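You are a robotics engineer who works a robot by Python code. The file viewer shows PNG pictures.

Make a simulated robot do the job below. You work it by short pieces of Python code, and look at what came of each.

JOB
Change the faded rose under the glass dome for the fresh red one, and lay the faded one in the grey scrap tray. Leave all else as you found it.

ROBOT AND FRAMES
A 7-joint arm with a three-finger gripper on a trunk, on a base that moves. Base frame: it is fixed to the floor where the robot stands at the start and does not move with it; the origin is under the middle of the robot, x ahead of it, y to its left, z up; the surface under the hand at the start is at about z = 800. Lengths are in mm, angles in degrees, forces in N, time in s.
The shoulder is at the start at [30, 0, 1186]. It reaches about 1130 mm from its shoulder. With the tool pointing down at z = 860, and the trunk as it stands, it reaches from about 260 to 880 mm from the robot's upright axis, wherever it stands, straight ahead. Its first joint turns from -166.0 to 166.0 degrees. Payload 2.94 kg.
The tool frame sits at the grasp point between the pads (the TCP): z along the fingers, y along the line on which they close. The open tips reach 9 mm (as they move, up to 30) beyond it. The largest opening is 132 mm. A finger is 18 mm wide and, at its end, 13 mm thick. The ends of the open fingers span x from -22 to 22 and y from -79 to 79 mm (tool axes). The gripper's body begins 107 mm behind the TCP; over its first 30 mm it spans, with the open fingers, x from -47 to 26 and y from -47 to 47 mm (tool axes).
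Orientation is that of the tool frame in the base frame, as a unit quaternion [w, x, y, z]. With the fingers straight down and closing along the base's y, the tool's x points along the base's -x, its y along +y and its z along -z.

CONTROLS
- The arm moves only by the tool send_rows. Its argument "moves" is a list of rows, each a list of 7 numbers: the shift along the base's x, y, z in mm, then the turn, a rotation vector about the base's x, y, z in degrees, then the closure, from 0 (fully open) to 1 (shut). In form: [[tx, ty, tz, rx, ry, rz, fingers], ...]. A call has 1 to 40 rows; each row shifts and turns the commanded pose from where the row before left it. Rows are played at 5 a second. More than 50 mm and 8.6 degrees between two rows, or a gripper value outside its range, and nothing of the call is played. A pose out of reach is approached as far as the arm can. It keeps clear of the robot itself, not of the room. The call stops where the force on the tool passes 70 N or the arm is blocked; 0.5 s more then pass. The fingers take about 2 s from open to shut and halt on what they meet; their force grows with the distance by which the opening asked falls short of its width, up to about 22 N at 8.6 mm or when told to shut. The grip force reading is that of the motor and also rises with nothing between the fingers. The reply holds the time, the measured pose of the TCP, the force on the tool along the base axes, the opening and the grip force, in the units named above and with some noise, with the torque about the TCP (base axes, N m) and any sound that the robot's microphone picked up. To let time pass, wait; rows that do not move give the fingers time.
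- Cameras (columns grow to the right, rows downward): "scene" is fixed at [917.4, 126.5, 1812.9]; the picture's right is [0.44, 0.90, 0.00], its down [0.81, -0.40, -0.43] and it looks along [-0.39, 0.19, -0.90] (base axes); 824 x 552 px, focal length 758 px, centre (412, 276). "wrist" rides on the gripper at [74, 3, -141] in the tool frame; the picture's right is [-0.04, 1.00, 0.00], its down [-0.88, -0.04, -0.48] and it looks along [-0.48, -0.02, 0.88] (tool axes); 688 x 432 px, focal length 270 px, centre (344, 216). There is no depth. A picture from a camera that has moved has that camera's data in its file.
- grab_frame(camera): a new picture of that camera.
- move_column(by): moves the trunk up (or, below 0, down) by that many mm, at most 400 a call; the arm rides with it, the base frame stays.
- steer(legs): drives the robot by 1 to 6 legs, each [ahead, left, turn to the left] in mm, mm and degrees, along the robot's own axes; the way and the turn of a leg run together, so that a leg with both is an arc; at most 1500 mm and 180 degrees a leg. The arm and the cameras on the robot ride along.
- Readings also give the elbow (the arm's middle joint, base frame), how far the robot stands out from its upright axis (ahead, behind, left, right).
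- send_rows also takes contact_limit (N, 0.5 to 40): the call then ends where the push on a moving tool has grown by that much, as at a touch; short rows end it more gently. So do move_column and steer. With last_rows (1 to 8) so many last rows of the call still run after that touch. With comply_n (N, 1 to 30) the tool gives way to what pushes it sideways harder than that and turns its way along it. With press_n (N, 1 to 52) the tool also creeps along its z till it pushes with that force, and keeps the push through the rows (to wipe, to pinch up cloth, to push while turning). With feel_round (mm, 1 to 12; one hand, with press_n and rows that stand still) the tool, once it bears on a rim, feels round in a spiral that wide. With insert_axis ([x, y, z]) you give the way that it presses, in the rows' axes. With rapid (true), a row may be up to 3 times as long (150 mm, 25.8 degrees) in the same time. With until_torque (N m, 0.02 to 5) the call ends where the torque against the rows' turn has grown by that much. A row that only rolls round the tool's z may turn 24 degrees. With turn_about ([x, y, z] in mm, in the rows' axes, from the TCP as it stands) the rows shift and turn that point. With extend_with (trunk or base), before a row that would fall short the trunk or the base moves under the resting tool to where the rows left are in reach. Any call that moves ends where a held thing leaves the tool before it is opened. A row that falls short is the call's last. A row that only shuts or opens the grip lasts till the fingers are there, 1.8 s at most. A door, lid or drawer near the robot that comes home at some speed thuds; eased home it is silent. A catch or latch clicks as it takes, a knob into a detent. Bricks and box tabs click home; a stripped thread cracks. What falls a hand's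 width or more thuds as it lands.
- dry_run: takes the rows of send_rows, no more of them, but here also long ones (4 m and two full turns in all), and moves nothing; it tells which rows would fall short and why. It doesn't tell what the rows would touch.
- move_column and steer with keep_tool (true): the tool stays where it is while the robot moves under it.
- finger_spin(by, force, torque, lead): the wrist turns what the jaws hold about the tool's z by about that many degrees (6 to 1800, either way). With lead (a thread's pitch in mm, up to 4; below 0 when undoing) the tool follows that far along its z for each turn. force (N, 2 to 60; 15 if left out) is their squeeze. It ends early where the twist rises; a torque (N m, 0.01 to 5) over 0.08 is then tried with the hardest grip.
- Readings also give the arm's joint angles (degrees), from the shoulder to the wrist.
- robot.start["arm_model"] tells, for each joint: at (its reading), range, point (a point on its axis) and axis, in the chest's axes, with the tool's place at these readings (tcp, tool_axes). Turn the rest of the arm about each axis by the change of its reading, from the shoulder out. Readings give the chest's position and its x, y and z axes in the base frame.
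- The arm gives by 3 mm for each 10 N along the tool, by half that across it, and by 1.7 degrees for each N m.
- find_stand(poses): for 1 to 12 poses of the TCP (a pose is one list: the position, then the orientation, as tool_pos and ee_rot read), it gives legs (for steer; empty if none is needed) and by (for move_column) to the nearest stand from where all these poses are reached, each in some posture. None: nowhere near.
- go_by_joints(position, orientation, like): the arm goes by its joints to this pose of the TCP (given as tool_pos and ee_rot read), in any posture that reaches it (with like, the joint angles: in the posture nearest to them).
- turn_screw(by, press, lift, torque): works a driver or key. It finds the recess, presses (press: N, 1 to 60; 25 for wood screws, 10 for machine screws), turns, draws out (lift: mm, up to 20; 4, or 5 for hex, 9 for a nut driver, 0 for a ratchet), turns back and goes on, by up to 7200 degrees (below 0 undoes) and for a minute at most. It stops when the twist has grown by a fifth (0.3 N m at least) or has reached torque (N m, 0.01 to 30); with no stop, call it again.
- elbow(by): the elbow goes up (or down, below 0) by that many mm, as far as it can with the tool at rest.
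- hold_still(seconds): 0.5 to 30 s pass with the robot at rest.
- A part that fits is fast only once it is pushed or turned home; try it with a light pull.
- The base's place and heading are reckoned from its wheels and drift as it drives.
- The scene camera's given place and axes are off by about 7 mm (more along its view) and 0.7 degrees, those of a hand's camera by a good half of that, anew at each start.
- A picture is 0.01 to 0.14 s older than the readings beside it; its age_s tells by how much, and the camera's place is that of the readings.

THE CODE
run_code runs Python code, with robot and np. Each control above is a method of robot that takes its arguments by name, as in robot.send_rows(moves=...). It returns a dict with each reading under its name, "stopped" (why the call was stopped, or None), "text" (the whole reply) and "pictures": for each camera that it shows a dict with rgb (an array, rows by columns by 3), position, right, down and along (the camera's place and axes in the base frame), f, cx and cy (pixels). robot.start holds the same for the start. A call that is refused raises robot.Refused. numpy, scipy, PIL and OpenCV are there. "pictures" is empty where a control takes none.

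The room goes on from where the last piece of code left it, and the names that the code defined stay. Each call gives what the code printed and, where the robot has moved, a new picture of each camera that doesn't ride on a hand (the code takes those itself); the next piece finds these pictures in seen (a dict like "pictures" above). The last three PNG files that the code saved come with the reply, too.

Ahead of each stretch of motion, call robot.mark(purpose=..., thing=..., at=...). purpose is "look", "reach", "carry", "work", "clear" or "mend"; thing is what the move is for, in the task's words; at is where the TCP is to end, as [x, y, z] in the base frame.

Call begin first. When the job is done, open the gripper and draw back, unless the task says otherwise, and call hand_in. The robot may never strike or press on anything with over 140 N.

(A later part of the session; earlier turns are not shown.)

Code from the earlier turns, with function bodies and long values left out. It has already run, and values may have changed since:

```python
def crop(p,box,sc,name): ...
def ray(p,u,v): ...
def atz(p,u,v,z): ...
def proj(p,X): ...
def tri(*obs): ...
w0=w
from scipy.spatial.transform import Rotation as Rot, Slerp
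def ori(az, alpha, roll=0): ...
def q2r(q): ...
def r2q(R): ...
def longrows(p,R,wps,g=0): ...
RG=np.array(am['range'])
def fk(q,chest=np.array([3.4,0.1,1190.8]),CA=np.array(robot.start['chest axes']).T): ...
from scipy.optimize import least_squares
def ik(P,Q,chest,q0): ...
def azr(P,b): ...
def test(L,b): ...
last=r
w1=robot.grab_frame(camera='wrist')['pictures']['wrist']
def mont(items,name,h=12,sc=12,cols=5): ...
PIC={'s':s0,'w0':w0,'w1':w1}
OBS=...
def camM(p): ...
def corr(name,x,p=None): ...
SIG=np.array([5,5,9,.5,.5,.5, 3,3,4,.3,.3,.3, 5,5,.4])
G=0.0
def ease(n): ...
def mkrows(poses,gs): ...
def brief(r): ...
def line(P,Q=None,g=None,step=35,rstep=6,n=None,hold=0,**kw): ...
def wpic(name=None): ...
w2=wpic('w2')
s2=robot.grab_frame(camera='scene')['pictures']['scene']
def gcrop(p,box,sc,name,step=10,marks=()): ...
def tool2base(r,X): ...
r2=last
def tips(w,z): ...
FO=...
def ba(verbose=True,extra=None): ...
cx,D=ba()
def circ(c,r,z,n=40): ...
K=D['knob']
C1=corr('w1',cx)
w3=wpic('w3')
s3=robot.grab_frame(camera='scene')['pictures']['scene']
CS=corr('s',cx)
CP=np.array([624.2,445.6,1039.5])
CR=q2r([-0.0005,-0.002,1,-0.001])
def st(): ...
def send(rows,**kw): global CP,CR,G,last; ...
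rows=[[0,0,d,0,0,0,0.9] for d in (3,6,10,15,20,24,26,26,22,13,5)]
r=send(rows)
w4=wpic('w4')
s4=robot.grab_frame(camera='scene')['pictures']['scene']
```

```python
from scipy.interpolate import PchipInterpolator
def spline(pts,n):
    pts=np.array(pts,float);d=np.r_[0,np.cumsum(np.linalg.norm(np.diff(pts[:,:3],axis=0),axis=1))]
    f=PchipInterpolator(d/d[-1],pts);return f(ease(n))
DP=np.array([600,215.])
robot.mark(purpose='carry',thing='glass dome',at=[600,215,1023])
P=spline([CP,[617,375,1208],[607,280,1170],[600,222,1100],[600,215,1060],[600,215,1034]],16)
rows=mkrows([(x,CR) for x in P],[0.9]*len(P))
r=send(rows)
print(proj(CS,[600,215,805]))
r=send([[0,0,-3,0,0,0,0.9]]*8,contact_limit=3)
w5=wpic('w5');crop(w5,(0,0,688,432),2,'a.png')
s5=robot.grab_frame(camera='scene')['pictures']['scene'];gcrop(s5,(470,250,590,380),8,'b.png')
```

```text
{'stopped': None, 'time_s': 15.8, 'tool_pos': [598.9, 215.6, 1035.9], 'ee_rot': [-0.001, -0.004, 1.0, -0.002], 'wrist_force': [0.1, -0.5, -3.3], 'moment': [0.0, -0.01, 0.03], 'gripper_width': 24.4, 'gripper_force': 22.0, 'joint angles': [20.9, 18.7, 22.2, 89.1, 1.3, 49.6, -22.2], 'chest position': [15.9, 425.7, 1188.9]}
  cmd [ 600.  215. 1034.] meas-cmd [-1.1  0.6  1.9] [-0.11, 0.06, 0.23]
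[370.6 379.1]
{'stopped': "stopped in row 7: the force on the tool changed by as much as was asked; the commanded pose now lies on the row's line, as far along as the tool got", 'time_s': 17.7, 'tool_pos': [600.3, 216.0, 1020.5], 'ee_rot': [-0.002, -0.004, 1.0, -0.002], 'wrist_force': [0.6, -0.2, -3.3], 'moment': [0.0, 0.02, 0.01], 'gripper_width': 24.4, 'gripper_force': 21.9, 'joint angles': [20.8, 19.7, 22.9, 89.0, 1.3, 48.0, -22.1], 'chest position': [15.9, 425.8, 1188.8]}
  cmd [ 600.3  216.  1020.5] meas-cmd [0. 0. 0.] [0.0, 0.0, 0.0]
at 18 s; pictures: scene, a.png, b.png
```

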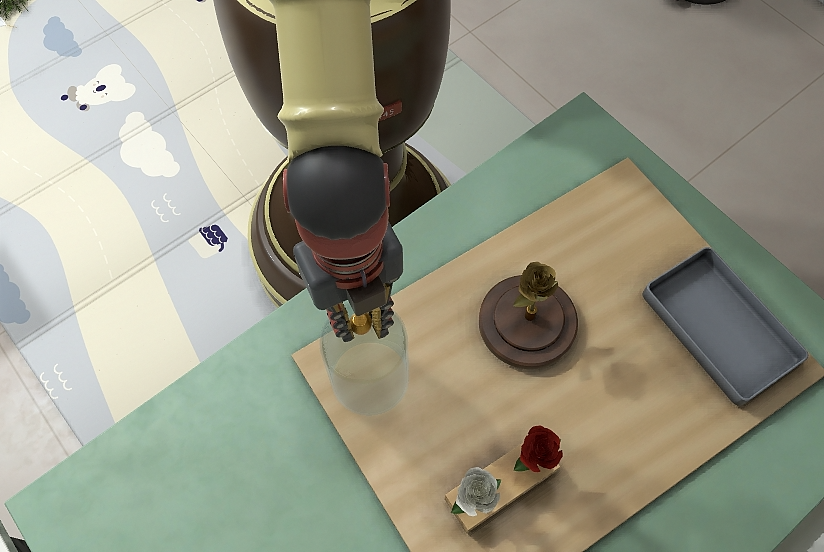

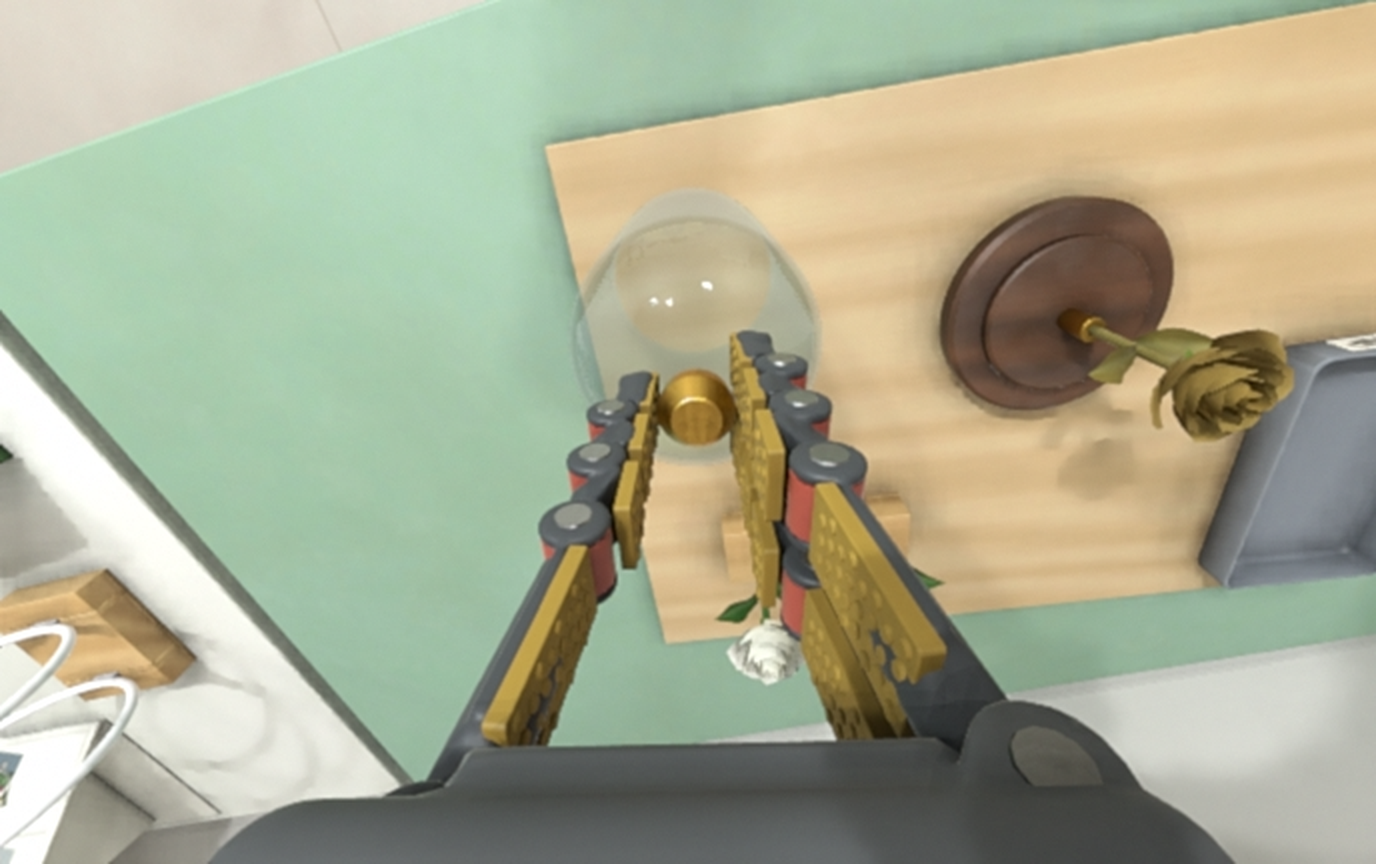

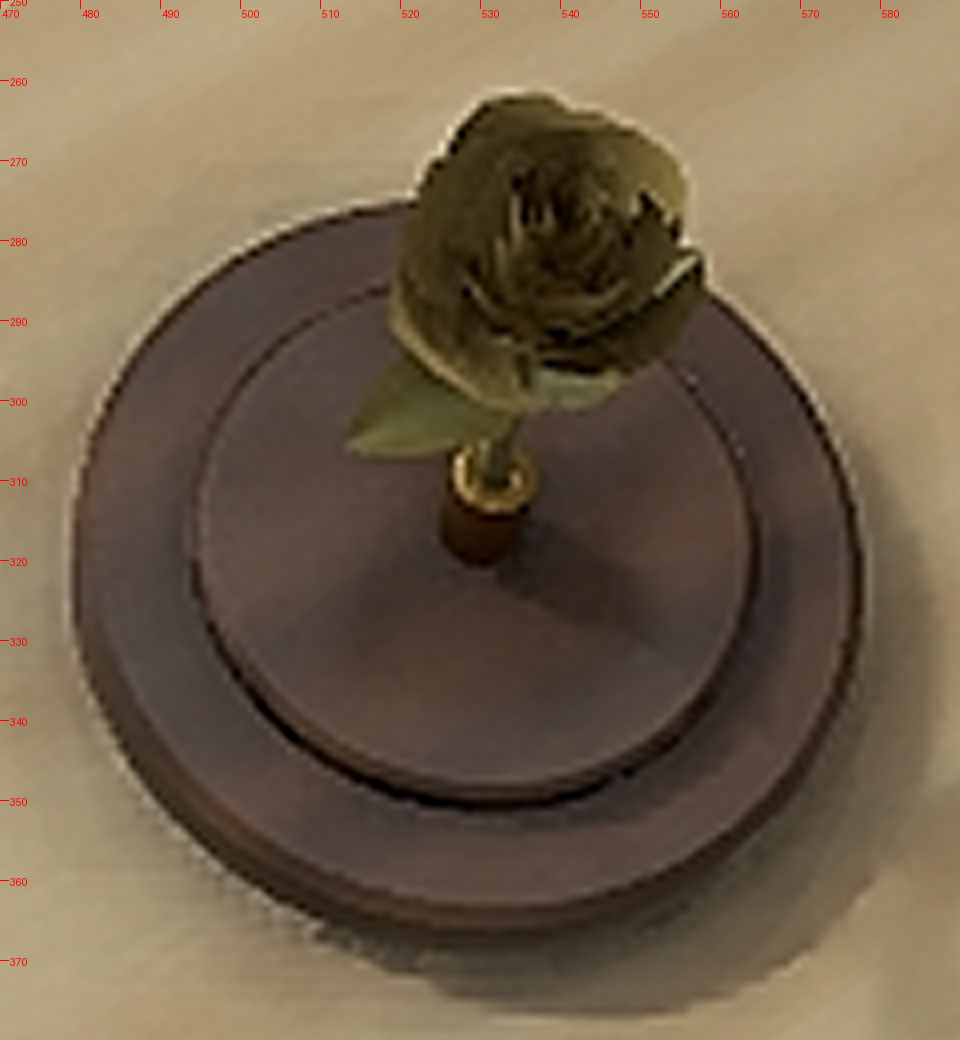

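```python
r=send([[0,0,-1.5,0,0,0,0.9],[0,0,0,0,0,0,0.9],[0,0,0,0,0,0,0.9]])
gcrop(w5,(515,140,660,230),9,'a.png')
gcrop(w0,(630,185,688,250),14,'b.png')
```

```text
{'stopped': None, 'time_s': 18.4, 'tool_pos': [600.0, 215.7, 1020.5], 'ee_rot': [0.0, -0.004, 1.0, -0.002], 'wrist_force': [0.5, 0.3, -0.3], 'moment': [-0.01, -0.04, -0.03], 'gripper_width': 24.4, 'gripper_force': 22.0, 'joint angles': [20.9, 19.6, 23.0, 89.1, 1.4, 47.8, -22.2], 'chest position': [15.4, 425.8, 1188.9]}
  > mean force: [0.46, -0.92, -0.63]
  cmd [ 600.3  216.  1019. ] meas-cmd [-0.3 -0.3  1.5] [0.0, -0.23, 0.0]
at 18 s; pictures: scene, a.png, b.png
```

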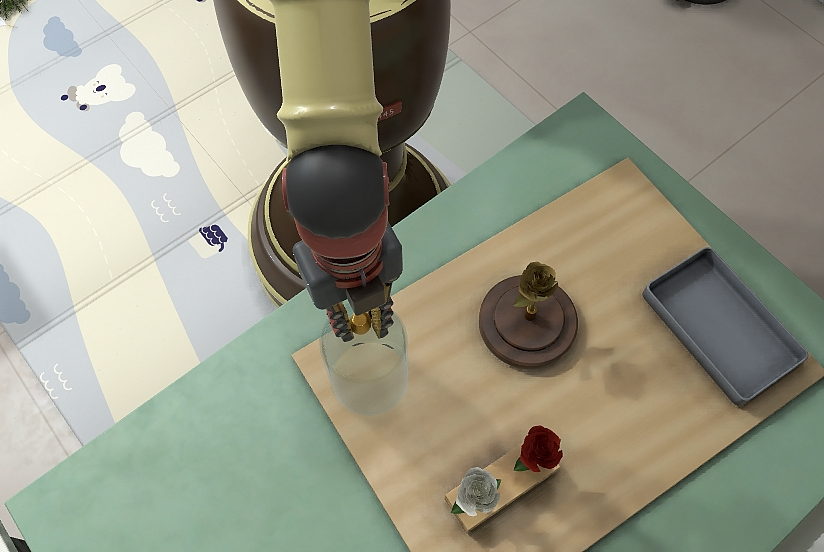

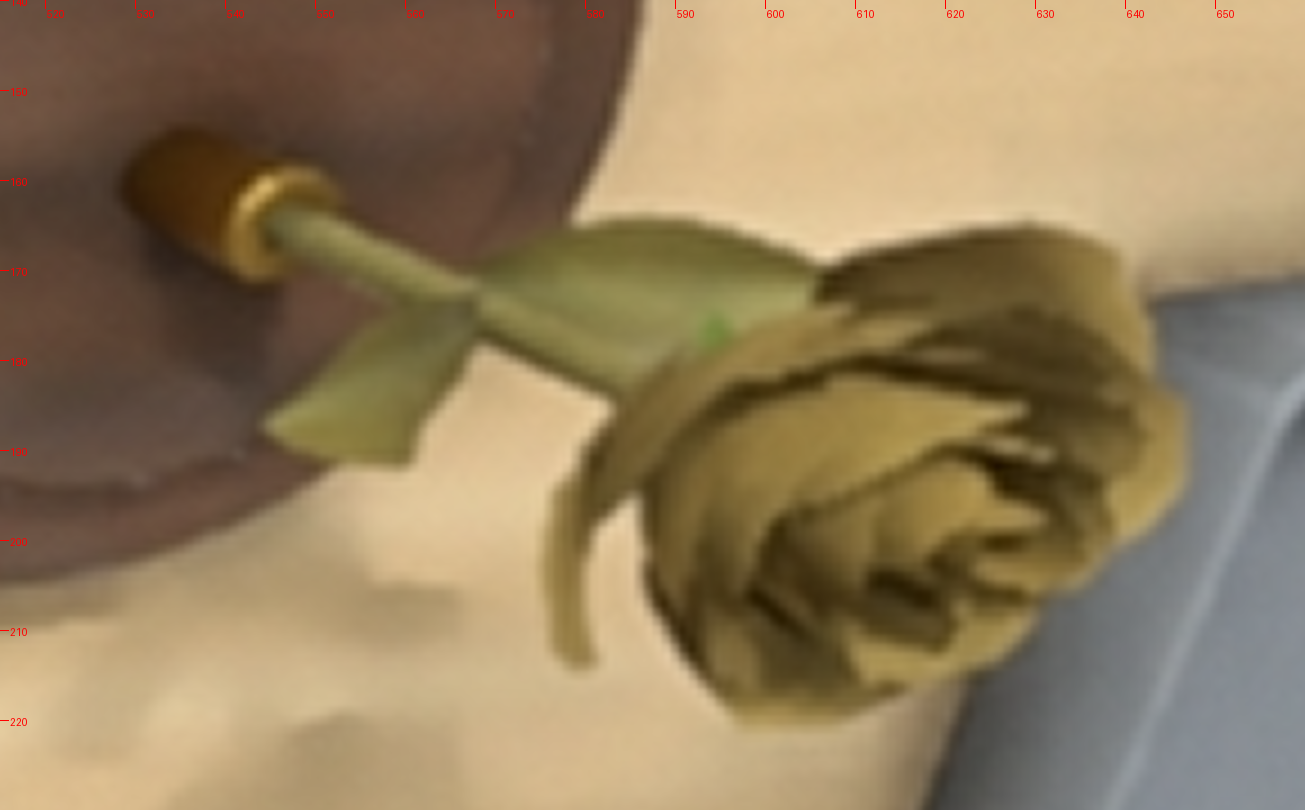

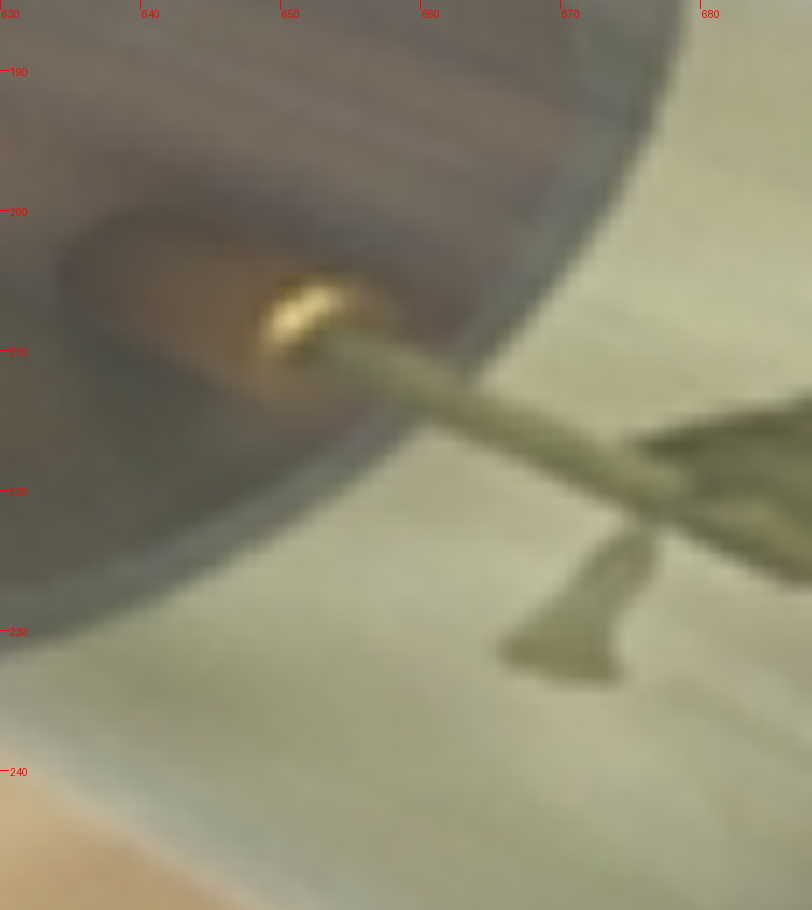

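```python
DOWN_P,DOWN_R=st()
OBS['tube']['w5']=(546.5,165);OBS['bc1']['w5']=(273.2,72.7);OBS['bc4']['w5']=(332,321.3);OBS['wl']['w5']=(357.7,309.3);OBS['rr']['w5']=(471.7,291.2)
OBS['fl']={'s':(513,305.8),'w5':(543.5,187.3),'w1':(377.5,239)}
OBS['fr']={'w1':(425,229.3),'w3':(379.7,149.3)}
OBS['bc1']['w4']=None;del OBS['bc1']['w4']
OBS['bc4']['w4']=(242.3,253.5)
mont([(k+' '+c,PIC[c],*o[c]) for k,o in OBS.items() for c in o if c in('w5','w4','w3') or k in('fl','fr')],'a.png')
cx,D=ba()
C5=corr('w5',cx)
def onaxis(p,u,v,xy):
    o,d=ray(p,u,v);t=((np.array(xy)-o[:2])@d[:2])/(d[:2]@d[:2]);return o+t*d
for n,uv in dict(tubebot=(535,159),leafjoin=(567,175),stem=(584,182)).items(): print(n,onaxis(C5,*uv,D['tube'][:2]))
C1=corr('w1',cx)
for n,uv in dict(hole=(341,290.3),l1=(340.5,301),l2=(340,306.5),hid=(339.5,316)).items(): print(n,atz(C1,*uv,835),onaxis(C1,*uv,atz(C1,341,290.3,835)[:2]))
print('red bloom',tri((corr('s',cx),541.5,447.5),(C1,337.5,333)))
```

```text
cost 24.31274181685084 [1.01, -0.1, 14.08, -0.38, -0.27, -0.13, -3.51, -1.49, -3.19, 0.23, 0.2, -0.45, -0.12, 2.37, 0.1, -1.43, 0.01, 0.49, 3.06]
bc1 [521.2 129.2 804.5] sd [1.  0.9 2. ] {'s': [-0.9, -0.4], 'w0': [0.0, -0.0], 'w1': [0.1, 0.1], 'w2': [0.0, 0.4], 'w5': [0.2, -0.0]}
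bc2 [449.1 727.8 804.5] sd [1.3 1.8 2. ] {'s': [-0.0, 0.0], 'w1': [0.0, 0.0]}
bc4 [940.  179.5 804.6] sd [2.3 1.3 2. ] {'w0': [-0.3, 0.0], 'w1': [-0.1, -0.1], 'w5': [0.4, -0.2], 'w4': [-0.1, 0.3]}
tube [624.2 445.4 857.6] sd [0.8 0.8 1.9] {'s': [-0.1, 0.3], 'w0': [1.0, 0.1], 'w1': [0.1, -0.1], 'w5': [-0.4, -0.2]}
knob [ 623.5  444.9 1033.4] sd [0.5 0.5 1.4] {'s': [0.1, 0.2], 'w1': [0.6, -0.1], 'w2': [-0.3, 0.1]}
rl [804.7 313.2 891.4] sd [1.1 1.1 2.3] {'s': [0.3, -0.1], 'w1': [-0.6, -0.1]}
wl [815.5 224.6 892. ] sd [1.2 0.8 1.9] {'s': [0.4, -0.1], 'w1': [-0.7, 0.3], 'w0': [-0.4, -0.0], 'w5': [0.2, -0.2]}
wr [806.3 295.4 882.6] sd [1.1 1.  2.3] {'s': [-0.2, 0.0], 'w1': [0.3, 0.1]}
b1 [788.1 233.2 835.1] sd [1.3 1.1 2.3] {'s': [0.7, -0.3], 'w1': [-0.4, 0.1], 'w2': [-0.6, 0.2]}
b3 [819.4 378.4 835.3] sd [1.4 1.2 2.4] {'s': [-0.1, 0.4], 'w1': [0.5, -1.2]}
tc [ 544.3 -276.   797.5] sd [1.9 2.3 3.4] {'s': [0.0, -0.1], 'w0': [-0.1, 0.1]}
rr [796.3 383.4 880.6] sd [1.9 1.1 2.4] {'w1': [0.5, -0.3], 'w2': [-0.5, 0.6], 'w5': [0.0, -0.1]}
fl [627.9 407.4 914.7] sd [0.9 1.  1.9] {'s': [0.2, 0.7], 'w5': [0.5, -0.5], 'w1': [-1.7, 0.1]}
fr [619.4 479.6 904.7] sd [1.4 0.9 3.9] {'w1': [0.6, -0.3], 'w3': [-0.3, 0.2]}
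tubebot [623.5 445.7 836. ]
leafjoin [624.7 445.2 891.7]
stem [624.  445.5 914. ]
hole [798.8 350.  835. ] [798.8 350.  835. ]
l1 [827.8 347.8 835. ] [798.8 349.5 863.4]
l2 [843.2 346.2 835. ] [798.8 348.8 877. ]
hid [870.9 344.  835. ] [798.7 348.3 899. ]
red bloom (array([800.8, 345.5, 932.7]), [0.0, 0.0])
at 18 s; pictures: a.png
```

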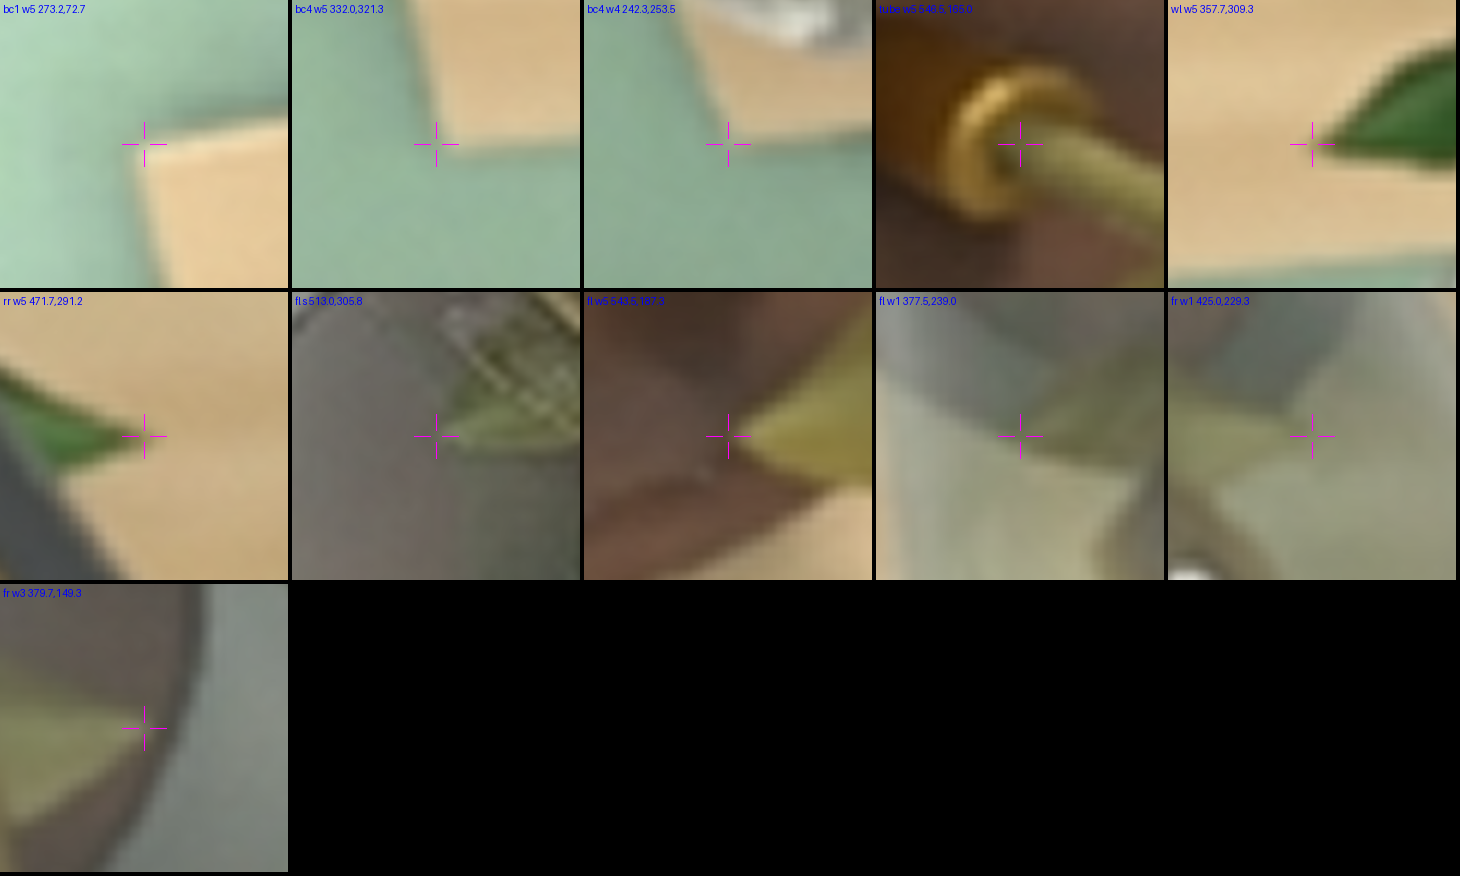

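```python
def chestR():
    return np.array(last['chest position'],float),Rot.from_matrix(np.array(last['chest axes']).T)
def planeori(P,al,daz=0,wt=None):
    c,Rc=chestR();o=c+Rc.apply([26.4,-0.7,-4.8])
    if wt is None: wt=float(np.interp(al,[22,36,62,88],[0,1,1,0]))
    T=Rot.from_rotvec(Rc.as_rotvec()*[wt,0,0])
    v=T.inv().apply(np.array(P)-o)
    return T*ori(np.degrees(np.arctan2(v[1],v[0]))+daz,al)
def radial(P):
    c,Rc=chestR();o=c+Rc.apply([26.4,-0.7,-4.8]);return float(np.degrees(np.arctan2(P[1]-o[1],P[0]-o[0])))
def spath(W,n):
    # W rows: x,y,z,alpha,daz,g
    W=np.array(W,float);d=np.r_[0,np.cumsum(np.hypot(np.linalg.norm(np.diff(W[:,:3],axis=0),axis=1),5*np.diff(W[:,3])))]
    S=PchipInterpolator(d/d[-1],W)(ease(n))
    return [(x[:3],planeori(x[:3],x[3],x[4])) for x in S],[float(np.clip(x[5],0,1)) for x in S]
def chk(rows):
    a=np.array(rows);print('rows',len(a),'max step',np.linalg.norm(a[:,:3],axis=1).max().round(1),np.linalg.norm(a[:,3:6],axis=1).max().round(1),robot.dry_run(moves=rows)['text'])
AL=22
SF=np.array([624,445,887.])
azF=radial(SF);dirF=ori(azF,AL).apply([0,0,1]);print(azF,dirF)
PRE=SF-dirF*18-np.array([np.cos(np.radians(azF)),np.sin(np.radians(azF)),0])*55+[0,0,8];print(PRE)
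up=[(CP+[0,0,d],CR) for d in (0,0,8,24,42)]
a0=-radial(CP)+0.45
poses,gs=spath([[*(CP+[0,0,42]),90,a0,0.64],[590,250,1075,82,a0*0.55,0.64],[565,335,1050,62,0,0.68],[545,415,975,38,0,0.74],[*PRE,AL,0,0.78]],17)
rows=mkrows(up+poses,[0.64]*5+gs);chk(rows)
```

```text
1.9635000102760503 [ 0.9  0.  -0.4]
[552.4 442.5 901.7]
rows 22 max step 24.5 5.4 would fall short: row 18, 19, 20, 22 (row 18: joint 3, 5 at its end (1 is at the shoulder); short by 19.0 mm and 5.0 degrees; another posture of the arm reaches the last pose; with extend_with the robot looks for a place from which the rows are in reach)
at 18 s; pictures: scene
```

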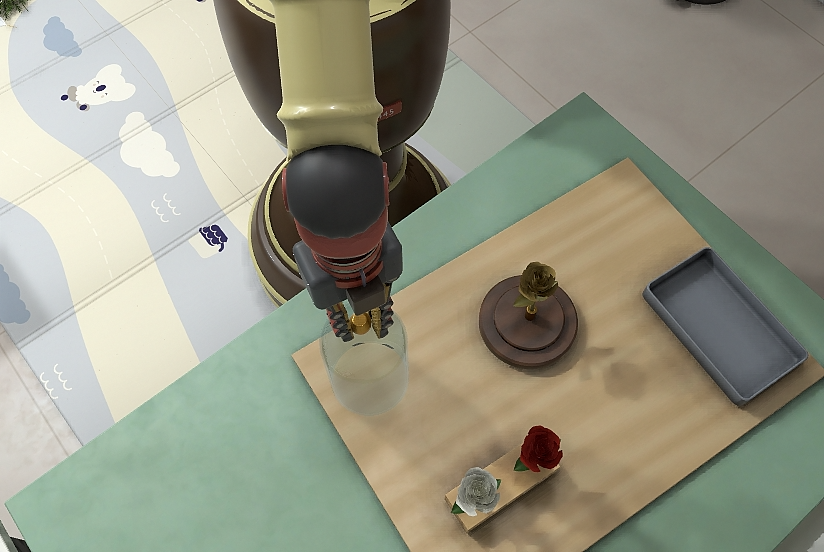

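```python
c,Rc=chestR();CA=Rc.as_matrix();print(c,np.degrees(Rc.as_rotvec()).round(2).tolist())
q=np.array(last['joint angles']);p_,R_,_=fk(q,c,CA);print('fk-meas',p_-last['tool_pos'],np.degrees((R_*q2r(last['ee_rot']).inv()).as_rotvec()).round(2).tolist())
def ik2(P,Q,q0):
    mid=RG.mean(1);half=(RG[:,1]-RG[:,0])/2
    def f(q):
        p,R,_=fk(q,c,CA)
        return np.r_[p-P,np.degrees((R*Q.inv()).as_rotvec())*5,0.02*(q-q0)]
    r=least_squares(f,q0,bounds=(RG[:,0],RG[:,1]));return r.x,np.linalg.norm(r.fun[:6])
for P,Q in up+poses:
    q,e=ik2(P,Q,q);print(P,q,round(e,2))
```

```text
[  15.4  425.8 1188.9] [-0.94, 0.84, 0.04]
fk-meas [-2.8 -0.7 -4.1] [0.12, -0.2, -0.05]
[ 600.3  216.  1019. ] [ 20.6  20.   22.6  88.4   1.   48.7 -21.7] 0.0
[ 600.3  216.  1019. ] [ 20.6  20.   22.6  88.4   1.   48.7 -21.7] 0.0
[ 600.3  216.  1027. ] [ 20.6  19.6  22.3  88.4   1.   49.6 -21.7] 0.0
[ 600.3  216.  1043. ] [ 20.6  18.8  21.5  88.3   1.   51.2 -21.7] 0.0
[ 600.3  216.  1061. ] [ 20.7  17.9  20.7  88.1   1.   53.2 -21.6] 0.0
[ 597.3  225.8 1066.9] [ 20.3  15.3  21.4  90.6   2.3  50.3 -19.8] 0.0
[ 593.5  238.3 1072.8] [ 19.6  12.1  22.2  93.6   3.2  46.7 -17.1] 0.0
[ 589.   253.2 1074.9] [ 18.5   8.6  23.5  97.3   3.9  41.8 -14.6] 0.0
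[ 583.8  270.6 1072.9] [ 16.9   5.   25.1 101.4   4.4  35.6 -11.9] 0.0
[ 578.   289.9 1068.1] [ 14.9   1.3  27.  105.8   4.2  28.4  -8.5] 0.0
[ 572.   310.2 1060.9] [ 12.5  -2.   29.1 110.1   2.9  20.5  -4.4] 0.0
[ 566.3  330.  1052.3] [ 10.1  -5.   31.6 114.1   0.7  12.   -0.7] 0.0
[ 561.1  349.  1042.3] [  8.1  -7.3  34.4 117.5   0.5   3.1  -0.5] 0.0
[ 555.4  367.9 1028.7] [  6.1  -8.9  37.8 120.4  -0.   -6.7   0. ] 0.0
[ 550.3  385.6 1012.6] [  4.1  -9.5  41.9 122.4   0.1 -17.1  -0. ] 0.0
[546.6 401.  995.2] [  2.4  -9.1  46.4 123.    0.1 -27.6  -0.1] 0.0
[545.  413.3 977.9] [  1.   -7.7  51.2 122.3   0.1 -37.7  -0.1] 0.0
[545.3 422.5 961. ] [ -0.1  -5.6  56.  120.4   0.  -47.    0.1] 0.0
[546.4 430.1 943.9] [ -0.9  -2.9  60.6 117.5  -0.  -55.3   0.4] 0.0
[548.2 435.8 927.7] [ -1.6   0.1  64.6 114.1   0.  -62.4   0.6] 0.0
[550.3 439.9 913.4] [ -2.2   3.1  67.9 110.6   0.1 -68.    0.8] 0.0
[552.4 442.5 901.7] [ -2.5   5.7  70.3 107.5   0.3 -72.2   1. ] 0.0
at 18 s; pictures: none, as the robot has not moved
```

```python
def planeori(P,al,daz=0,wt=None):
    c,Rc=chestR();o=c+Rc.apply([26.4,-0.7,-4.8])
    if wt is None: wt=float(np.interp(al,[22,32,75,90],[0,1,1,0]))
    T=Rot.from_rotvec(Rc.as_rotvec()*[wt,0,0])
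    v=T.inv().apply(np.array(P)-o)
    return T*ori(np.degrees(np.arctan2(v[1],v[0]))+daz,al)
for n in (17,13):
  for e in (-0.6,-0.3,0,0.3,0.6):
    poses,gs=spath([[*(CP+[0,0,42]),90,a0,0.64],[592,245,1075,86,a0*0.55,0.64],[575,305,1070,76,e,0.66],[560,360,1040,58,e,0.68],[545,415,975,38,e,0.74],[*PRE,AL,0,0.78]],n)
    rows=mkrows(up+poses,[0.64]*5+gs);print(n,e,end=' ');chk(rows)
```

```text
17 -0.6 rows 22 max step 23.0 6.0 would fall short: row 18, 19, 20, 21 (row 18: joint 3, 5 at its end (1 is at the shoulder); short by 17.0 mm and 4.0 degrees; another posture of the arm reaches the last pose; with extend_with the robot looks for a place from which the rows are in reach)
17 -0.3 rows 22 max step 23.0 6.0 would fall short: row 18, 19, 20, 22 (row 18: joint 3, 5 at its end (1 is at the shoulder); short by 20.0 mm and 5.0 degrees; another posture of the arm reaches the last pose; with extend_with the robot looks for a place from which the rows are in reach)
17 0 rows 22 max step 23.0 6.0 would fall short: row 18, 19, 20, 22 (row 18: joint 3, 5 at its end (1 is at the shoulder); short by 20.0 mm and 5.0 degrees; another posture of the arm reaches the last pose; with extend_with the robot looks for a place from which the rows are in reach)
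17 0.3 rows 22 max step 23.0 6.0 would fall short: row 18, 19, 20, 22 (row 18: joint 3, 5 at its end (1 is at the shoulder); short by 20.0 mm and 5.0 degrees; another posture of the arm reaches the last pose; with extend_with the robot looks for a place from which the rows are in reach)
17 0.6 rows 22 max step 23.0 6.0 would fall short: row 17, 18, 19, 21 (row 17: joint 3, 5 at its end (1 is at the shoulder); short by 9.0 mm and 2.0 degrees; another posture of the arm reaches the last pose; with extend_with the robot looks for a place from which the rows are in reach)
13 -0.6 rows 18 max step 30.2 7.9 would fall short: row 15, 16, 17, 18 (row 15: joint 3, 5 at its end (1 is at the shoulder); short by 17.0 mm and 4.0 degrees; another posture of the arm reaches the last pose; with extend_with the robot looks for a place from which the rows are in reach)
13 -0.3 rows 18 max step 30.2 7.9 would fall short: row 15, 16, 17, 18 (row 15: joint 3, 5 at its end (1 is at the shoulder); short by 17.0 mm and 4.0 degrees; another posture of the arm reaches the last pose; with extend_with the robot looks for a place from which the rows are in reach)
13 0 rows 18 max step 30.2 7.9 would fall short: row 15, 16, 17, 18 (row 15: joint 3, 5 at its end (1 is at the shoulder); short by 25.0 mm and 6.0 degrees; another posture of the arm reaches the last pose; with extend_with the robot looks for a place from which the rows are in reach)
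13 0.3 rows 18 max step 30.2 7.9 would fall short: row 15, 16, 17 (row 15: joint 3, 5 at its end (1 is at the shoulder); short by 26.0 mm and 6.0 degrees; another posture of the arm reaches the last pose; with extend_with the robot looks for a place from which the rows are in reach)
13 0.6 rows 18 max step 30.2 7.9 would fall short: row 15, 16, 17 (row 15: joint 3, 5 at its end (1 is at the shoulder); short by 26.0 mm and 6.0 degrees; another posture of the arm reaches the last pose; with extend_with the robot looks for a place from which the rows are in reach)
at 18 s; pictures: scene
```

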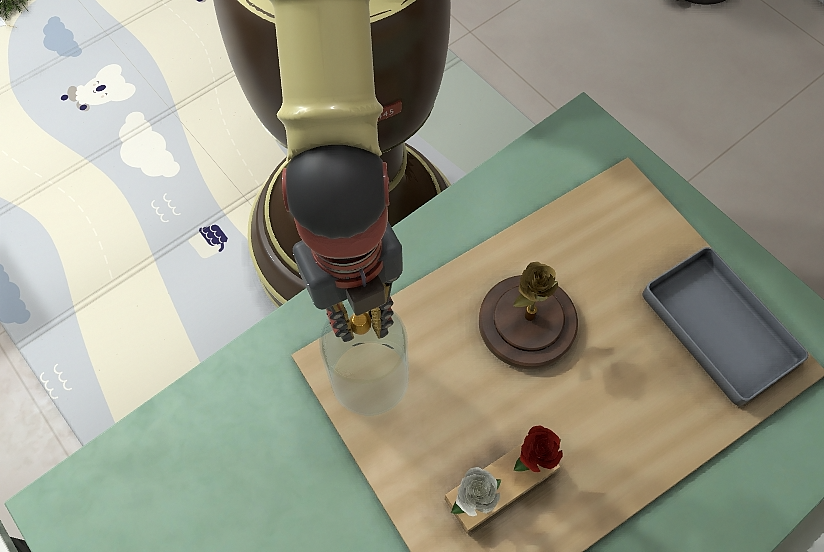

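```python
def lin(L):
    out=[]
    for P,al,dz,n in L:
        P=np.array(P,float)
        if n:
            for t in np.arange(1,n+1)/n:
                X=Pp+(P-Pp)*t; out.append((X,planeori(X,ap+(al-ap)*t,dp+(dz-dp)*t)))
        Pp,ap,dp=P,al,dz
    return out
for name,L in dict(
 old=[(CP+[0,0,42],90,a0,0),((590,250,1080),86,0,3),((530,400,1040),50,0,5),(PRE,22,0,4)],
 far=[(CP+[0,0,42],90,a0,0),((600,280,1080),82,0,3),((620,400,1080),40,0,6),((560,440,1000),22,0,3),(PRE,22,0,3)],
 high=[(CP+[0,0,42],90,a0,0),((590,260,1090),82,0,3),((560,380,1080),34,0,6),(PRE,22,0,5)],
 low=[(CP+[0,0,42],90,a0,0),((570,340,1060),88,0,4),((520,420,950),75,0,4),(PRE,22,0,7)],
 ).items():
    ps=up+lin(L);rows=mkrows(ps,[0.64]*len(ps));print(name,end=' ');chk(rows)
qa=np.array([20.7,17.9,20.7,88.1,1,53.2,-21.6]);qb=np.array([-2.5,5.7,70.3,107.5,0.3,-72.2,1])
for t in np.linspace(0,1,11):
    p,R,_=fk(qa+(qb-qa)*t,c,CA);print(round(t,1),p,p+R.apply([0,0,30]))
```

```text
old rows 17 max step 36.6 7.9 would fall short: row 14, 16, 17 (row 14: joint 3 at its end (1 is at the shoulder); short by 11.0 mm and 2.0 degrees; another posture of the arm reaches the last pose; with extend_with the robot looks for a place from which the rows are in reach)
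far rows 20 max step 35.9 7.4 would fall short: row 15, 17, 19 (row 15: joint 3 at its end (1 is at the shoulder); short by 29.0 mm and 5.0 degrees; another posture of the arm reaches the last pose; with extend_with the robot looks for a place from which the rows are in reach)
high rows 19 max step 37.8 8.3 would fall short: row 14, 16, 17, 18, 19 (row 14: joint 3 at its end (1 is at the shoulder); short by 11.0 mm and 5.0 degrees; another posture of the arm reaches the last pose; with extend_with the robot looks for a place from which the rows are in reach)
low rows 20 max step 36.2 7.6 every row is in reach
0.0 [ 599.7  215.9 1061. ] [ 599.6  215.8 1031. ]
0.1 [ 620.1  232.9 1018.2] [623.3 231.5 988.4]
0.2 [635.7 252.4 980.9] [642.3 250.2 951.7]
0.3 [646.  274.3 949.5] [656.  271.4 921.4]
0.4 [650.7 297.9 924.2] [664.  294.7 897.5]
0.5 [649.5 322.6 905.1] [666.  319.5 880.2]
0.6 [642.3 348.  892.3] [661.7 345.2 869.5]
0.7 [628.9 373.3 885.7] [651.  371.1 865.4]
0.8 [609.5 397.8 885.2] [633.8 396.5 867.7]
0.9 [584.  421.  890.7] [610.3 420.7 876.3]
1.0 [552.8 442.1 902. ] [580.6 443.  890.7]
at 18 s; pictures: scene
```

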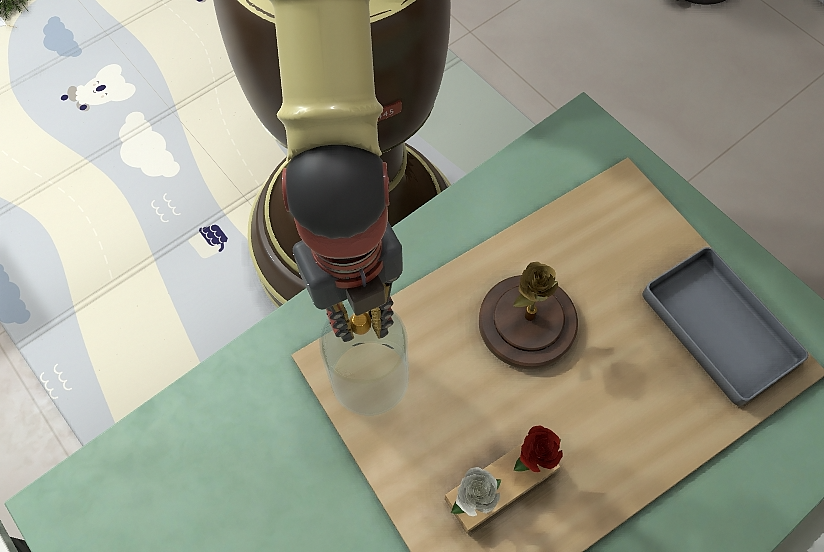

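```python
def dr(rows):
    t=robot.dry_run(moves=rows)['text'];return 'ok' if t.startswith('every') else t[18:95]
for nm,mid in dict(A=[[575,320,1065,88,0],[530,400,975,77,0],[525,432,925,52,0]],B=[[575,320,1065,86,0],[535,395,985,72,0],[530,430,930,46,0]],C=[[570,320,1065,88,0],[515,400,965,80,0],[510,430,915,55,0]]).items():
  for n in (15,19):
    out=[]
    for e in (-0.5,0,0.5):
        W=[[*(CP+[0,0,42]),90,a0,0.64],[592,250,1076,90,a0*0.6,0.64]]+[[*m[:4],e,0.7] for m in mid]+[[*PRE,AL,0,0.78]]
        poses,gs=spath(W,n);rows=mkrows(up+poses,[0.64]*5+gs)
        out.append(dr(rows))
    print(nm,n,np.linalg.norm(np.array(rows)[:,3:6],axis=1).max().round(1),out)
```

```text
A 15 8.8 ['row 17, 18, 19, 20 (row 17: joint 3, 5 at its end (1 is at the shoulder); sho', 'row 17, 18, 19, 20 (row 17: joint 3, 5 at its end (1 is at the shoulder); sho', 'row 16, 17, 18, 19, 20 (row 16: joint 3, 5 at its end (1 is at the shoulder);']
A 19 7.1 ['row 18, 20, 21, 22, 24 (row 18: joint 3 at its end (1 is at the shoulder); sh', 'row 18, 20, 21, 22, 24 (row 18: joint 3 at its end (1 is at the shoulder); sh', 'row 18, 20, 21, 23 (row 18: joint 3 at its end (1 is at the shoulder); short ']
B 15 8.1 ['row 15, 17, 18, 19 (row 15: joint 3 at its end (1 is at the shoulder); short ', 'row 15, 17, 18, 19 (row 15: joint 3 at its end (1 is at the shoulder); short ', 'row 15, 17, 18, 19 (row 15: joint 3 at its end (1 is at the shoulder); short ']
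B 19 6.4 ['row 18, 20, 21, 22, 24 (row 18: joint 3 at its end (1 is at the shoulder); sh', 'row 18, 20, 21, 22, 24 (row 18: joint 3 at its end (1 is at the shoulder); sh', 'row 18, 20, 21, 23 (row 18: joint 3 at its end (1 is at the shoulder); short ']
C 15 9.6 ['row 17, 18, 19, 20 (row 17: joint 3, 5 at its end (1 is at the shoulder); sho', 'row 17, 18, 19, 20 (row 17: joint 3, 5 at its end (1 is at the shoulder); sho', 'row 16, 17, 18, 19, 20 (row 16: joint 3, 5 at its end (1 is at the shoulder);']
C 19 7.7 ['row 18, 20, 21, 22, 24 (row 18: joint 3 at its end (1 is at the shoulder); sh', 'row 18, 20, 21, 23 (row 18: joint 3 at its end (1 is at the shoulder); short ', 'row 18, 20, 21, 23 (row 18: joint 3 at its end (1 is at the shoulder); short ']
at 18 s; pictures: scene
```

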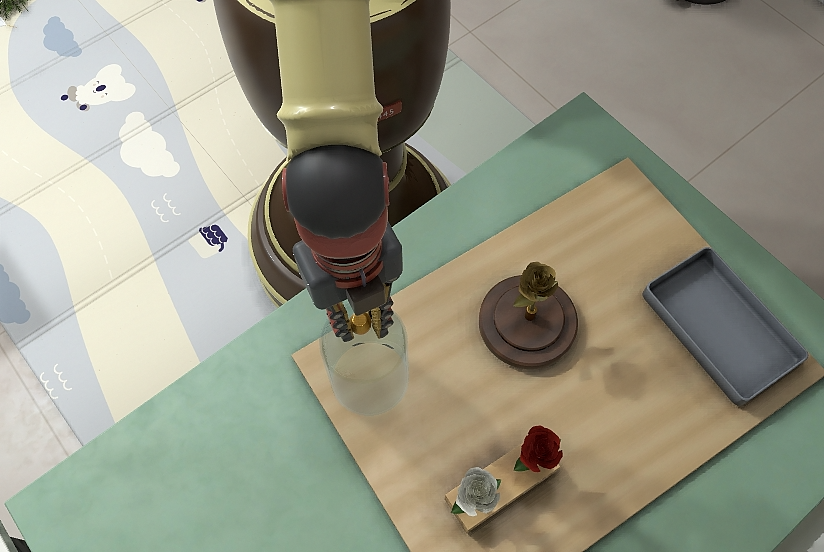

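```python
def handpts(w=50):
    P=[]
    for z in (30,10,-10,-30): P+=[[sx*22,sy*(w/2+(13 if z>20 else 24)),z] for sx in(-1,1) for sy in(-1,1)]+[[0,0,z]]
    for z in (-60,-85): P+=[[sx*24,sy*55,z] for sx in(-1,1) for sy in(-1,1)]
    for z in (-107,-140,-170): P+=[[x,y,z] for x in(-47,0,30) for y in(-52,0,52)]
    P+=[[x,y,z] for x in(60,92) for y in(-15,20) for z in(-130,-165)]
    P+=[[55*np.cos(a),55*np.sin(a),z] for a in np.arange(8)*np.pi/4 for z in(-220,-268)]
    return np.array(P,float)
def dcyl(X,c,r,top):
    dr_=np.maximum(np.hypot(X[:,0]-c[0],X[:,1]-c[1])-r,0);dz=np.maximum(X[:,2]-top,0);return np.hypot(dr_,dz).min()
OB={'dome':((600,216),56,1000),'knob':((600,216),14,1015),'faded':((622,443),38,962),'base':((624,445),73,834),'tube':((624,445),8,858),'red':((800,347),38,938),'white':((810,258),38,938),'table':((600,400),2000,805)}
def sim(qa,qb,extra=None,show=True,w=50,skip=()):
    H=handpts(w);H=H if extra is None else np.vstack([H,extra]);m={k:1e9 for k in OB if k not in skip}
    for t in np.linspace(0,1,21):
        p,R,_=fk(qa+(qb-qa)*t,c,CA);X=p+R.apply(H)
        for k in m: m[k]=min(m[k],dcyl(X,*OB[k]))
        if show and round(t*20)%4==0: print('   ',round(t,2),p)
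    print({k:round(v) for k,v in m.items()})
for P,al in [((530,400,1050),80),((500,410,1030),78),((510,400,1060),85),((500,420,1000),75)]:
    Q=planeori(P,al);qa,e=ik2(np.array(P,float),Q,np.array([3,0,28,110,0,30,0.]))
    for pre in (PRE,PRE+[-20,0,5]):
        qb,e=ik2(pre,planeori(pre,AL),np.array([-2.5,0,55,120,0,-70,1.]));print(P,al,qa,qb);sim(qa,qb,show=False)
    poses,gs=spath([[*(CP+[0,0,42]),90,a0,0.64],[590,250,1076,90,a0*0.6,0.64],[*P,al,0,0.78]],8);print(dr(mkrows(up+poses,[0.64]*5+gs)))
```

```text
(530, 400, 1050) 80 [  2.9  -1.6  27.2 111.1   0.6  32.6  -0.5] [ -2.5  12.1  62.9 111.9   0.3 -75.6   1. ]
{'dome': 83, 'knob': 125, 'faded': 0, 'base': 30, 'tube': 24, 'red': 132, 'white': 178, 'table': 59}
(530, 400, 1050) 80 [  2.9  -1.6  27.2 111.1   0.6  32.6  -0.5] [ -2.7  10.1  64.1 114.3   0.3 -77.3   1. ]
{'dome': 84, 'knob': 126, 'faded': 0, 'base': 32, 'tube': 34, 'red': 143, 'white': 186, 'table': 61}
ok
(500, 410, 1030) 78 [  1.7  -5.1  29.7 116.6   0.4  26.1  -0.3] [ -2.5  12.1  62.9 111.9   0.3 -75.6   1. ]
{'dome': 97, 'knob': 139, 'faded': 0, 'base': 31, 'tube': 31, 'red': 149, 'white': 195, 'table': 60}
(500, 410, 1030) 78 [  1.7  -5.1  29.7 116.6   0.4  26.1  -0.3] [ -2.7  10.1  64.1 114.3   0.3 -77.3   1. ]
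{'dome': 98, 'knob': 140, 'faded': 0, 'base': 34, 'tube': 41, 'red': 161, 'white': 205, 'table': 63}
ok
(510, 400, 1060) 85 [  3.2  -1.6  25.8 110.8   1.   39.4  -0.9] [ -2.5  12.1  62.9 111.9   0.3 -75.6   1. ]
{'dome': 85, 'knob': 127, 'faded': 0, 'base': 27, 'tube': 24, 'red': 136, 'white': 181, 'table': 56}
(510, 400, 1060) 85 [  3.2  -1.6  25.8 110.8   1.   39.4  -0.9] [ -2.7  10.1  64.1 114.3   0.3 -77.3   1. ]
{'dome': 86, 'knob': 128, 'faded': 0, 'base': 29, 'tube': 32, 'red': 147, 'white': 190, 'table': 58}
ok
(500, 420, 1000) 75 [  0.3  -4.5  32.8 118.   -0.2  18.    0.2] [ -2.5  12.1  62.9 111.9   0.3 -75.6   1. ]
{'dome': 107, 'knob': 149, 'faded': 0, 'base': 30, 'tube': 32, 'red': 157, 'white': 204, 'table': 59}
(500, 420, 1000) 75 [  0.3  -4.5  32.8 118.   -0.2  18.    0.2] [ -2.7  10.1  64.1 114.3   0.3 -77.3   1. ]
{'dome': 109, 'knob': 151, 'faded': 0, 'base': 32, 'tube': 43, 'red': 169, 'white': 215, 'table': 61}
ok
at 18 s; pictures: scene
```

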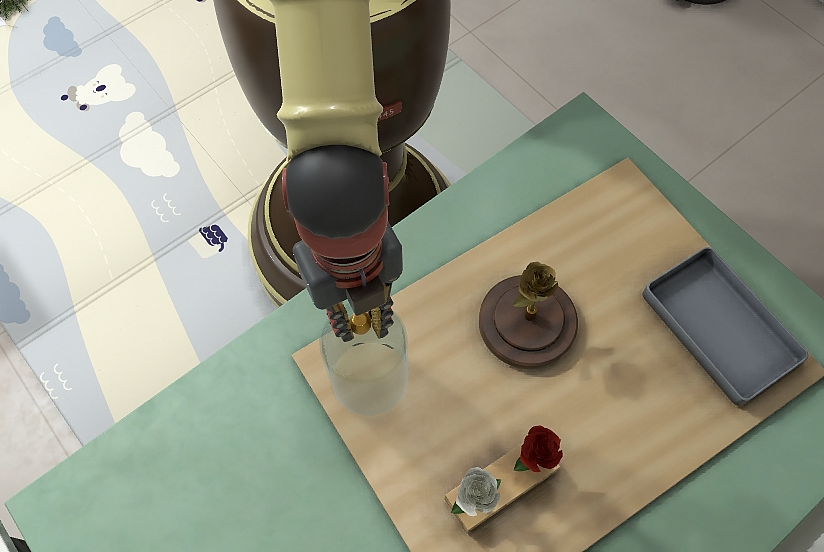

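```python
P=(490,400,1045)
poses,gs=spath([[*(CP+[0,0,42]),90,a0,0.64],[586,250,1076,90,a0*0.6,0.64],[*P,76,0,0.76]],8)
rows=mkrows(up+poses,[0.64]*5+gs);chk(rows)
robot.mark(purpose='clear',thing='glass dome',at=list(P))
r=send(rows)
print(r['elbow'],r['chest axes'])
w6=wpic('w6');crop(w6,(0,0,688,432),2,'a.png')
c,Rc=chestR();CA=Rc.as_matrix()
qa=np.array(last['joint angles'])
for pre,al in [((510,441,945),26),((520,441,930),24),((500,441,930),22),((530,441,915),22)]:
    pre=np.array(pre,float);qb,e=ik2(pre,planeori(pre,al),np.array([-2.5,0,55,120,0,-70,1.]));print(pre,al,qb);sim(qa,qb,show=False,w=32)
```

```text
rows 13 max step 33.4 3.6 every row is in reach
{'stopped': None, 'time_s': 22.2, 'tool_pos': [489.6, 400.3, 1044.1], 'ee_rot': [0.126, 0.026, 0.992, -0.012], 'wrist_force': [0.3, 0.1, 0.3], 'moment': [0.03, -0.01, 0.04], 'gripper_width': 32.0, 'gripper_force': 0.1, 'joint angles': [3.2, -9.1, 30.9, 118.9, 0.2, 24.2, -0.1], 'chest position': [12.3, 426.5, 1188.7]}
  cmd [ 490.  400. 1045.] meas-cmd [-0.4  0.3 -0.9] [-0.14, -0.45, -0.2]
[115.4, 401.5, 1598.3] [[0.9999, 0.0006, -0.0125], [-0.0008, 0.9998, -0.0181], [0.0125, 0.0181, 0.9998]]
[510. 441. 945.] 26 [ -2.3   2.2  58.7 123.7   0.1 -69.1   0.6]
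{'dome': 105, 'knob': 147, 'faded': 11, 'base': 71, 'tube': 88, 'red': 193, 'white': 234, 'table': 99}
[520. 441. 930.] 24 [ -2.4   5.5  61.3 119.6   0.2 -72.9   0.9]
{'dome': 102, 'knob': 144, 'faded': 0, 'base': 58, 'tube': 71, 'red': 182, 'white': 224, 'table': 87}
[500. 441. 930.] 22 [ -2.6   5.   64.3 120.3   0.3 -78.2   1.1]
{'dome': 103, 'knob': 145, 'faded': 6, 'base': 56, 'tube': 77, 'red': 189, 'white': 229, 'table': 84}
[530. 441. 915.] 22 [ -2.4   9.   63.4 115.5   0.3 -76.4   1.1]
{'dome': 100, 'knob': 142, 'faded': 0, 'base': 45, 'tube': 54, 'red': 170, 'white': 213, 'table': 73}
at 22 s; pictures: scene, a.png
```

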